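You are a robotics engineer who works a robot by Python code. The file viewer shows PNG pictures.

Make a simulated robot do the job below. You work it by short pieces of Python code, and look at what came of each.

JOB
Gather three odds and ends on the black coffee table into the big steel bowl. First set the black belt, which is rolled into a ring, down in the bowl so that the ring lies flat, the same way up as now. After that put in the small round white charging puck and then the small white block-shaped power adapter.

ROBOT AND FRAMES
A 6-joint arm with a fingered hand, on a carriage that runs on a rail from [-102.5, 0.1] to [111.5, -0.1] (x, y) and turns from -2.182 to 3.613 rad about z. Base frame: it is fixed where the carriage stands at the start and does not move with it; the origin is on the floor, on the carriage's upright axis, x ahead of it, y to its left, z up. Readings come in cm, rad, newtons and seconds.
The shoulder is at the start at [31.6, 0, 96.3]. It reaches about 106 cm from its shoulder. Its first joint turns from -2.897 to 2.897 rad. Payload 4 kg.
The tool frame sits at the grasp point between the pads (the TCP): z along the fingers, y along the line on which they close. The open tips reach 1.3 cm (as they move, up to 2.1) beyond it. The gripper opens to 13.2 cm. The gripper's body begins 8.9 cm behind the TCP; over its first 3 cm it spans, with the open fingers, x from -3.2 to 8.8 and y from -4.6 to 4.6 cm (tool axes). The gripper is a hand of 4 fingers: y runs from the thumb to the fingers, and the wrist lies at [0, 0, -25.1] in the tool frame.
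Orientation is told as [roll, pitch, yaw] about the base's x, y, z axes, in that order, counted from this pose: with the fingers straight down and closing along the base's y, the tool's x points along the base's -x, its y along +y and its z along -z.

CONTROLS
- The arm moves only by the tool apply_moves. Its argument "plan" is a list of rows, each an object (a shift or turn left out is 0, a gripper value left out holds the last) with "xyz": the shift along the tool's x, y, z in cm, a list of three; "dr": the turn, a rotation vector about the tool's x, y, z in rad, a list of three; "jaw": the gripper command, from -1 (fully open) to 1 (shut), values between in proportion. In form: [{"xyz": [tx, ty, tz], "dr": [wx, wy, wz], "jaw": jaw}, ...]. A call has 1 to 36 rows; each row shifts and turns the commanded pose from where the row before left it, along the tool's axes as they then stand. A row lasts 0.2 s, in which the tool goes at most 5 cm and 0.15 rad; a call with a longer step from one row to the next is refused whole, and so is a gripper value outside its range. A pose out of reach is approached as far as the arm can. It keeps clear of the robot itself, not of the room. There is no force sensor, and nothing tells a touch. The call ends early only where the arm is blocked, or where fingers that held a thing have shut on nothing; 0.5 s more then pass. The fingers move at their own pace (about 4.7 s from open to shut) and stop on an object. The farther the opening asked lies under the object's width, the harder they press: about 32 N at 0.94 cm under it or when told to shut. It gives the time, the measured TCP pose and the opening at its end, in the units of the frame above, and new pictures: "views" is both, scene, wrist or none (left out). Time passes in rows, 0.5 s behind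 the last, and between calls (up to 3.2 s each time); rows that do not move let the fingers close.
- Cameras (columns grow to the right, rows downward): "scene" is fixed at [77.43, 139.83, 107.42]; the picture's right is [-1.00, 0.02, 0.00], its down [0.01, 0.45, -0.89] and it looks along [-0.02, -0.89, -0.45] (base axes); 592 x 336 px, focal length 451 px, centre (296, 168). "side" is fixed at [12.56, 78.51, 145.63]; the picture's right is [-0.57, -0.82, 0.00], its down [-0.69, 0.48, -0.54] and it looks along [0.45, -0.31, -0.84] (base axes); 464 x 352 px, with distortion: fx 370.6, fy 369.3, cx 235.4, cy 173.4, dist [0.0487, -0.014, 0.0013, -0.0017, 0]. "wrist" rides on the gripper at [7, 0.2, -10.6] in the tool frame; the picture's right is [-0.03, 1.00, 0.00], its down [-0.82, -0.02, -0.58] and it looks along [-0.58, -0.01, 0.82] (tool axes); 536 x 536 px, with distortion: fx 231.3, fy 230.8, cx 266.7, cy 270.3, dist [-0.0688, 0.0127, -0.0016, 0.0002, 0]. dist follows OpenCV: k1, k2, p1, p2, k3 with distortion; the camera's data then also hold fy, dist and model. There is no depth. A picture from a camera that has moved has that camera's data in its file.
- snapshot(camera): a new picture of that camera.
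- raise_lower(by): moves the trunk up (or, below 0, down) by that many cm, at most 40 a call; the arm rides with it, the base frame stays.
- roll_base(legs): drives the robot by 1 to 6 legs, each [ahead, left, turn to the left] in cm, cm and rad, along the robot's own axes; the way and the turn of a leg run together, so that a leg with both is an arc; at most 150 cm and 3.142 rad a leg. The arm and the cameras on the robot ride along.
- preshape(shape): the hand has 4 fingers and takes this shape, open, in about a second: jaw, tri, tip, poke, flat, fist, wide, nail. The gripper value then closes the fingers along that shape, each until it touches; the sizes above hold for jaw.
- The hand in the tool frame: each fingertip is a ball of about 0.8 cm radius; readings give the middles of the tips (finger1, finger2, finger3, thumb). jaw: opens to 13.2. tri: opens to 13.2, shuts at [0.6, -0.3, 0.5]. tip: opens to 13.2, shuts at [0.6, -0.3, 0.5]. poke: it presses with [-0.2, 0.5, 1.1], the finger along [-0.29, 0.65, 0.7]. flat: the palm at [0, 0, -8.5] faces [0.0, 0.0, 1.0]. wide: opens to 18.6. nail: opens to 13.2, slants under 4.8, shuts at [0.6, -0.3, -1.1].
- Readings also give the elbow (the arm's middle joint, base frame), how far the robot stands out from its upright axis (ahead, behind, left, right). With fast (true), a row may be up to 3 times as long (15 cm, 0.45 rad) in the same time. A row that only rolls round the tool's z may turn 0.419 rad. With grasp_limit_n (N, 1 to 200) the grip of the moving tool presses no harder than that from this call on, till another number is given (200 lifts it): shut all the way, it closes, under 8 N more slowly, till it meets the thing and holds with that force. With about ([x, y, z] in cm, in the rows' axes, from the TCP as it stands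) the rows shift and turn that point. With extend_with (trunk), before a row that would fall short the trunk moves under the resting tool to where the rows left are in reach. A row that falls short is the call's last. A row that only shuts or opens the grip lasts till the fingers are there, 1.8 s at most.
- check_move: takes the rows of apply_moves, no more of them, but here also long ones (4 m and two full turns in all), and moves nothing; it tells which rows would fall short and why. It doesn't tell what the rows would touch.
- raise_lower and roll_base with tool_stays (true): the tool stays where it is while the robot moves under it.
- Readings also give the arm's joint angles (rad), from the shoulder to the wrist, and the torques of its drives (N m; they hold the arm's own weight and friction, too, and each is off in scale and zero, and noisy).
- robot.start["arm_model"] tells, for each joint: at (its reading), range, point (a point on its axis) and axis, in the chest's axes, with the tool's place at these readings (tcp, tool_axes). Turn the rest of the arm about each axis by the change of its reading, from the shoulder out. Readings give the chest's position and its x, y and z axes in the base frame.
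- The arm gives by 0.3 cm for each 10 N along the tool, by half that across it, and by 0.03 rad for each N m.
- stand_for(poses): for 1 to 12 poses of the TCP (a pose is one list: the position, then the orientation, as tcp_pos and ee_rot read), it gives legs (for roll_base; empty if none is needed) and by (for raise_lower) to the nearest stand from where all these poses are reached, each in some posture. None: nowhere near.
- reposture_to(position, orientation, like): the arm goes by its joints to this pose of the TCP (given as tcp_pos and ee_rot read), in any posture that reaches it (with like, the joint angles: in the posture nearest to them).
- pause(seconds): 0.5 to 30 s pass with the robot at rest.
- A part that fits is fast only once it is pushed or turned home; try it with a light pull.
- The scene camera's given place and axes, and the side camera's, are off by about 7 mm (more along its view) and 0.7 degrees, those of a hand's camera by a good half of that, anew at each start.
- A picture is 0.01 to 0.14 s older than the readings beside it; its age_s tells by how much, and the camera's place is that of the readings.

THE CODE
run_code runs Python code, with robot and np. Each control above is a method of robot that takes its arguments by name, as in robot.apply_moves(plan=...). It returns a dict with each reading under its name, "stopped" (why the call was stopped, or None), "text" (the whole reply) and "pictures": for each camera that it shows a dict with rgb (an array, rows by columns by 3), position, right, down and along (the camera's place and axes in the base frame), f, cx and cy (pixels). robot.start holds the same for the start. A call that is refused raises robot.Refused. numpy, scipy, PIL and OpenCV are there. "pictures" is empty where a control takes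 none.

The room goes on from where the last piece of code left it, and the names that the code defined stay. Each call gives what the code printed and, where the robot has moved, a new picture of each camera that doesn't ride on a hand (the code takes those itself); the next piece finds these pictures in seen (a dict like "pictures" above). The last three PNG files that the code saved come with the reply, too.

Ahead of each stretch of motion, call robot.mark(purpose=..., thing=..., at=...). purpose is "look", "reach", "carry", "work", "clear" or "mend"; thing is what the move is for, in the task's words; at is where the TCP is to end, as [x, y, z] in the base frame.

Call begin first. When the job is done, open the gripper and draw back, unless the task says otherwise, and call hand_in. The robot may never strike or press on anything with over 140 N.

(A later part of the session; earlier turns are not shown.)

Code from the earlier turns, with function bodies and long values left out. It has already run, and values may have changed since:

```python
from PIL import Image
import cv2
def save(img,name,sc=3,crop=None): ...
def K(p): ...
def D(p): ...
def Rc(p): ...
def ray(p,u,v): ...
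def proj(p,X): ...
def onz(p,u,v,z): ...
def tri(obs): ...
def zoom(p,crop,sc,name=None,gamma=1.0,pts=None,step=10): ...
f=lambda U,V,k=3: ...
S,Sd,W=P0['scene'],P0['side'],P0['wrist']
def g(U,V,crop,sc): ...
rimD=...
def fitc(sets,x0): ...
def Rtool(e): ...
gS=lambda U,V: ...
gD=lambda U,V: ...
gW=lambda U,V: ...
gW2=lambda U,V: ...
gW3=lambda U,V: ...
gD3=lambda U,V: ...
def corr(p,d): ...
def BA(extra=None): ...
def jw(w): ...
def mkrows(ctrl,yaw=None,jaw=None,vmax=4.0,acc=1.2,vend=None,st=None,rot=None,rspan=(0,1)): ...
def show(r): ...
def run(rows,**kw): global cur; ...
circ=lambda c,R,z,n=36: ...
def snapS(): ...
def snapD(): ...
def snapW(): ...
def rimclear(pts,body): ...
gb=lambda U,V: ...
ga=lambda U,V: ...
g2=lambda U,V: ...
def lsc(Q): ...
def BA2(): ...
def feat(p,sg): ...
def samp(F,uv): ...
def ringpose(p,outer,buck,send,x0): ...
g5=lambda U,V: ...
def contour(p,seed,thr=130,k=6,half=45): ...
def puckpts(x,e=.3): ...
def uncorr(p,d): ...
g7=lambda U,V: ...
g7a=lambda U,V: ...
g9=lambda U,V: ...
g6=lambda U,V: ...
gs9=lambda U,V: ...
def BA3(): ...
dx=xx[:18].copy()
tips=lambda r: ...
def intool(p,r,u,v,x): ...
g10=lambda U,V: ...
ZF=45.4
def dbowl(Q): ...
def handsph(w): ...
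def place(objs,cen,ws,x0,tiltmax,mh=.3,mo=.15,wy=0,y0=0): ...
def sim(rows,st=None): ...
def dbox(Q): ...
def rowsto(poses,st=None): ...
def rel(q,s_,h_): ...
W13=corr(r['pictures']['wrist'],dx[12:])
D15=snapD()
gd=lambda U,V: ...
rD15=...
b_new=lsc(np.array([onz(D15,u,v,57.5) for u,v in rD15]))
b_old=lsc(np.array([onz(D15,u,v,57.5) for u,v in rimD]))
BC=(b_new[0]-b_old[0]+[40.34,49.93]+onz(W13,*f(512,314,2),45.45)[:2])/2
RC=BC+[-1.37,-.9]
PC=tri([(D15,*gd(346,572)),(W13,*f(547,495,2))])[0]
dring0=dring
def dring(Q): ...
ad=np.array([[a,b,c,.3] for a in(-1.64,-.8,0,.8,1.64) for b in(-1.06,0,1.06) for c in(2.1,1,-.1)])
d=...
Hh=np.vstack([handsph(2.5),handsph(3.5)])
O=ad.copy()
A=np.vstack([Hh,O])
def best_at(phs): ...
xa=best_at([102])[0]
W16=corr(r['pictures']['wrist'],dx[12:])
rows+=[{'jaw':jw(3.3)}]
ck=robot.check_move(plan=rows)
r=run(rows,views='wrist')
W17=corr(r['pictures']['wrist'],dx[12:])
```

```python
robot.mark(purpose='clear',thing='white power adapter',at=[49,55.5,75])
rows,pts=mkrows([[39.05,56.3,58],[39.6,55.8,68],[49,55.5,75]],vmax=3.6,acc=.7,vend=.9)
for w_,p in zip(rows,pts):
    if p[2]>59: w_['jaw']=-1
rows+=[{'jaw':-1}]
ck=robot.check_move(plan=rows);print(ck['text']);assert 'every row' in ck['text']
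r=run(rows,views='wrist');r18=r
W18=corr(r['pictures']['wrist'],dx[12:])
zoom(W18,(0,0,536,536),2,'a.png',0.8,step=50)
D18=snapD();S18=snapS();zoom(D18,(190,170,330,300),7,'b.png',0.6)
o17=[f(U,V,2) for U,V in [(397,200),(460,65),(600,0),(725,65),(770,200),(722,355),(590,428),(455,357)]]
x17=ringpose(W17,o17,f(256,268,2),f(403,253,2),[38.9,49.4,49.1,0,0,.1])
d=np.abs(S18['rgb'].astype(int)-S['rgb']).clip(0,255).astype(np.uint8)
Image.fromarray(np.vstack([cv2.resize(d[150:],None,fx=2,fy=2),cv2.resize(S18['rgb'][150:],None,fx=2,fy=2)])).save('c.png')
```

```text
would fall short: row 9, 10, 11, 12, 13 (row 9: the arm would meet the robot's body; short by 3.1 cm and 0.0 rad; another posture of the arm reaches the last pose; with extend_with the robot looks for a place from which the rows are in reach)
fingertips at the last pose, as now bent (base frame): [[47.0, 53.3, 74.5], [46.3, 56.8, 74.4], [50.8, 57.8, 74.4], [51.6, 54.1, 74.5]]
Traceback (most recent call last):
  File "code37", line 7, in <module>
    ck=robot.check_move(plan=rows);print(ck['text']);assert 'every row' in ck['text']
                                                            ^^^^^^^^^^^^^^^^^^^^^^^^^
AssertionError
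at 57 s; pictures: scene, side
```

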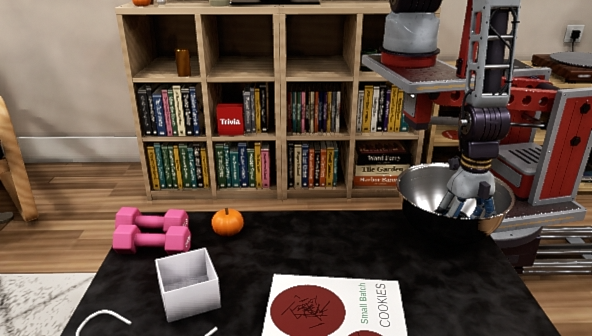

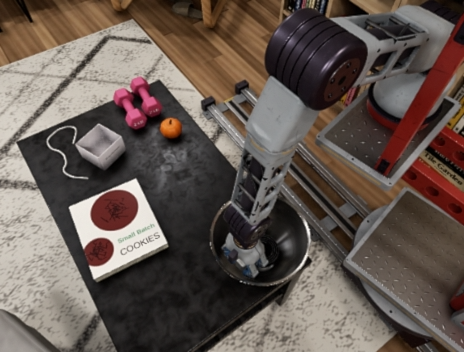

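```python
rows,pts=mkrows([[39.05,56.3,57],[39.8,56.2,66],[53,61,69.5]],vmax=3.6,acc=.7,vend=.9)
for w_,p in zip(rows,pts):
    if p[2]>59: w_['jaw']=-1
rows+=[{'jaw':-1}]
ck=robot.check_move(plan=rows);print(ck['text']);assert 'every row' in ck['text']
robot.mark(purpose='clear',thing='white power adapter',at=[53,61,69.5])
r=run(rows,views='wrist');r18=r
W18=corr(r['pictures']['wrist'],dx[12:])
zoom(W18,(0,0,536,536),2,'a.png',0.8,step=50)
D18=snapD();S18=snapS();zoom(D18,(190,170,330,300),7,'b.png',0.6)
o17=[f(U,V,2) for U,V in [(397,200),(460,65),(600,0),(725,65),(770,200),(722,355),(590,428),(455,357)]]
x17=ringpose(W17,o17,f(256,268,2),f(403,253,2),[38.9,49.4,49.1,0,0,.1])
d=np.abs(S18['rgb'].astype(int)-S['rgb']).clip(0,255).astype(np.uint8)
Image.fromarray(np.vstack([cv2.resize(d[150:],None,fx=2,fy=2),cv2.resize(S18['rgb'][150:],None,fx=2,fy=2)])).save('c.png')
```

```text
every row is in reach
fingertips at the last pose, as now bent (base frame): [[51.0, 58.7, 69.0], [50.4, 62.3, 68.9], [54.9, 63.2, 68.9], [55.6, 59.6, 69.0]]
stopped None
t 60.2
tcp_pos [52.86, 61.2, 69.49]
ee_rot [-0.003, -0.002, 1.783]
grip_width 13.23
fingertips [[1.79, 7.39, 0.65], [-1.84, 7.39, 0.64], [-1.84, -7.42, 0.5], [1.89, -7.35, 0.57]]
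joint angles [-1.178, 0.764, 0.0, 1.81, -0.003, 0.565, -1.97]
joint torques [1.59, -23.11, -0.29, -6.39, -0.24, 0.07, 0.16]
robot x, y, heading [11.28, -0.24, 0.206]
chest position [42.18, 6.28, 96.27]
[39.08  49.367 49.3    0.121 -0.051  0.237] tilt 7.5 [-0.036 -0.125  0.991]
[38.981 49.599 49.131 -0.021 -0.083  0.203] tilt 4.9 [-0.084  0.012  0.996]
rms 0.30950512254956314
at 60 s; pictures: scene, side, a.png, b.png, c.png
```

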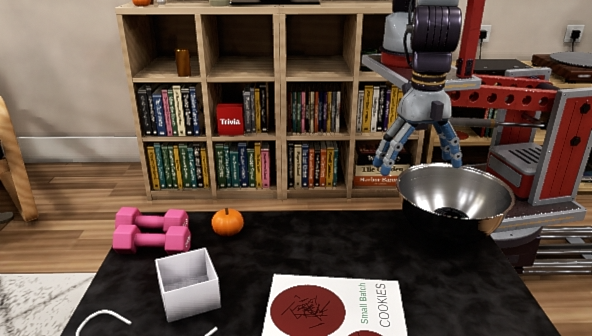

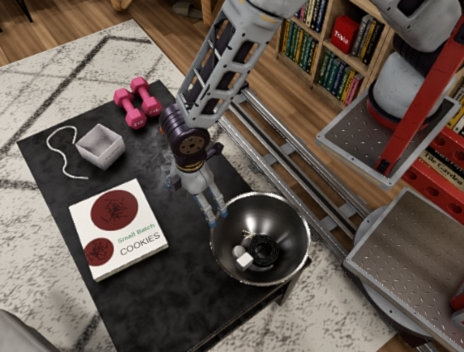

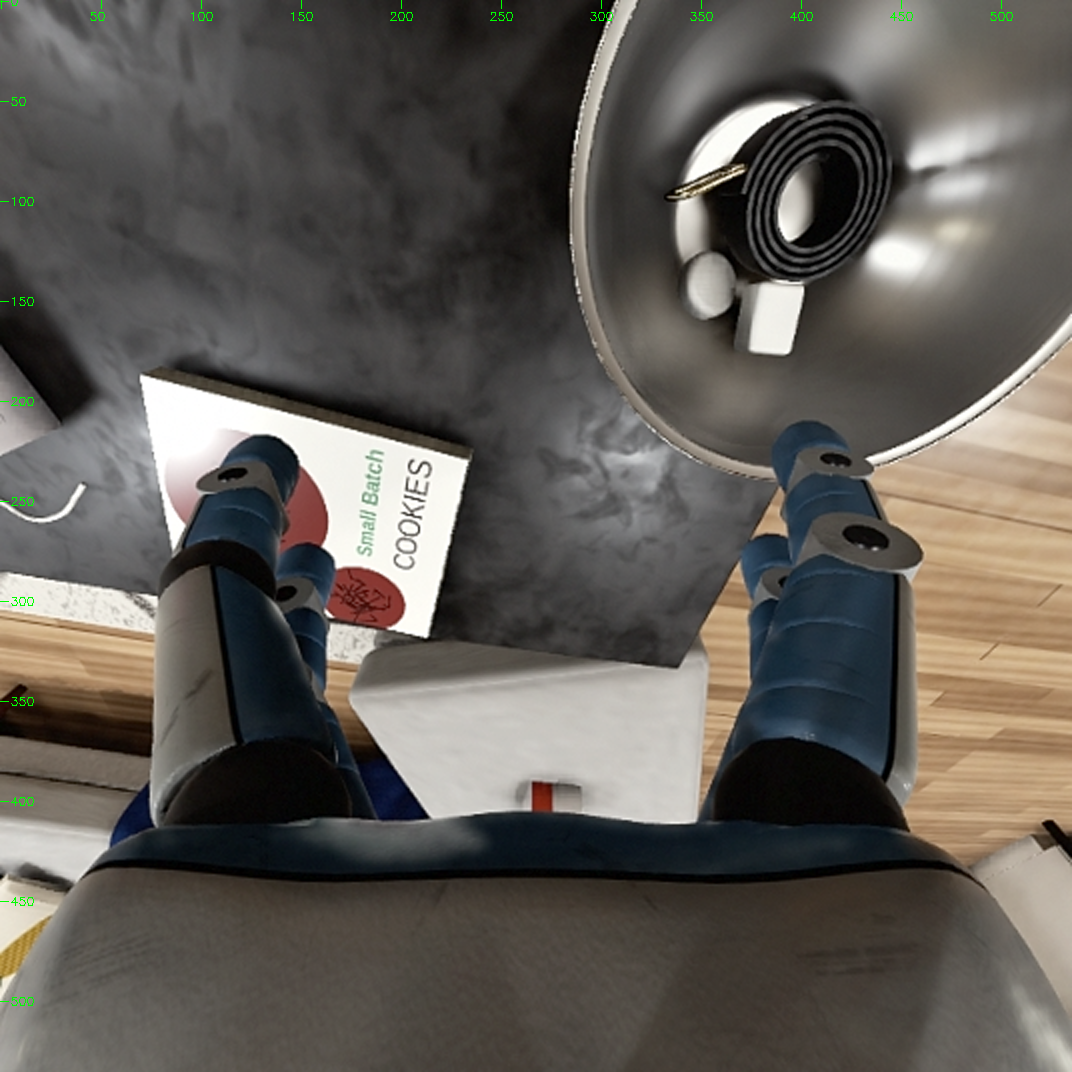

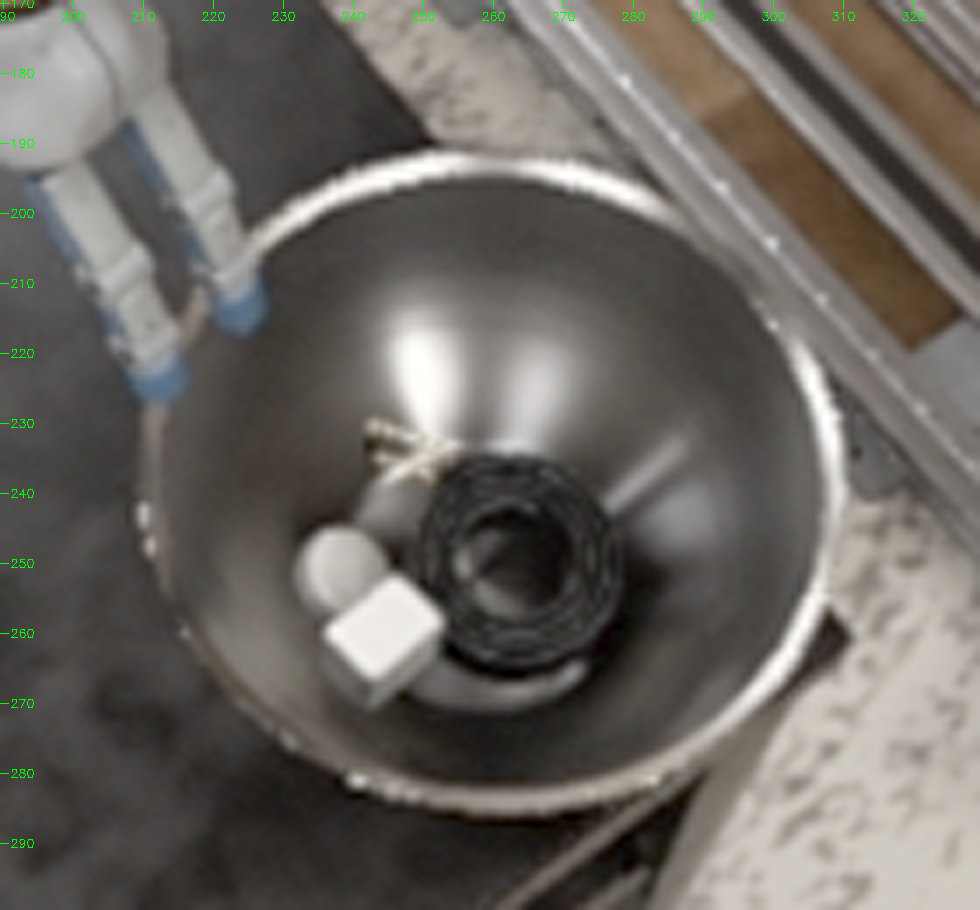

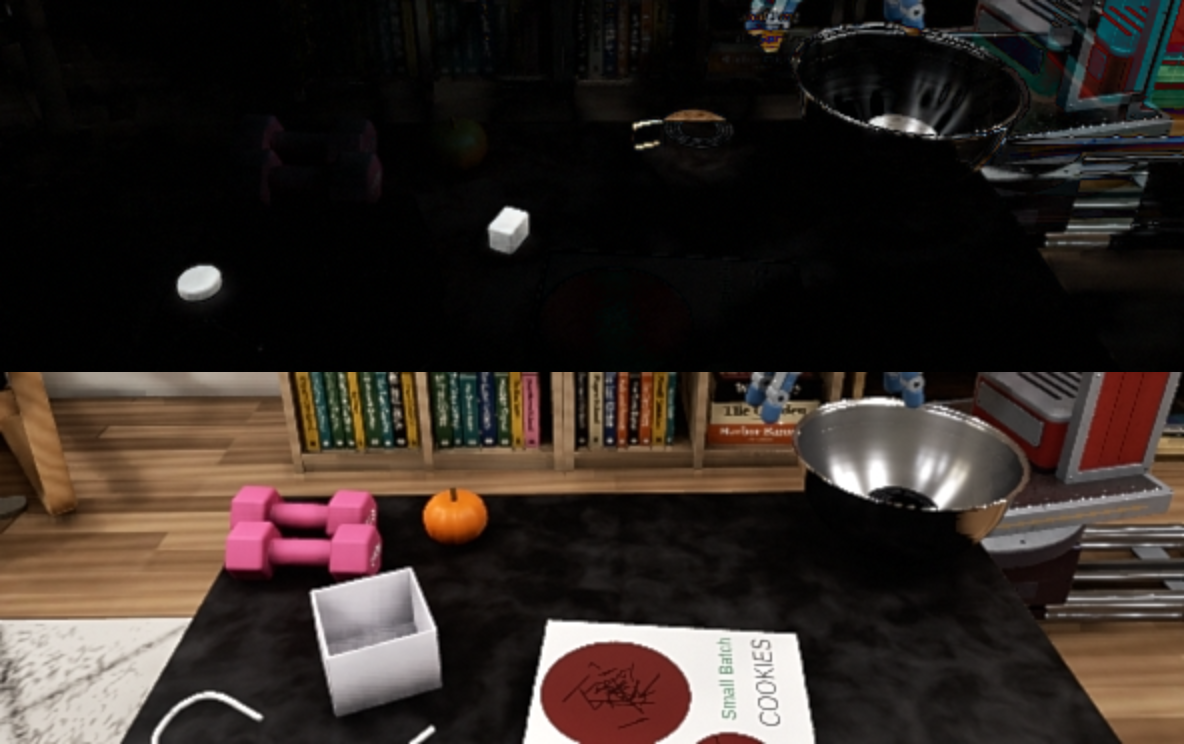

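Request:
hand_in()

```text
Handed in.
```

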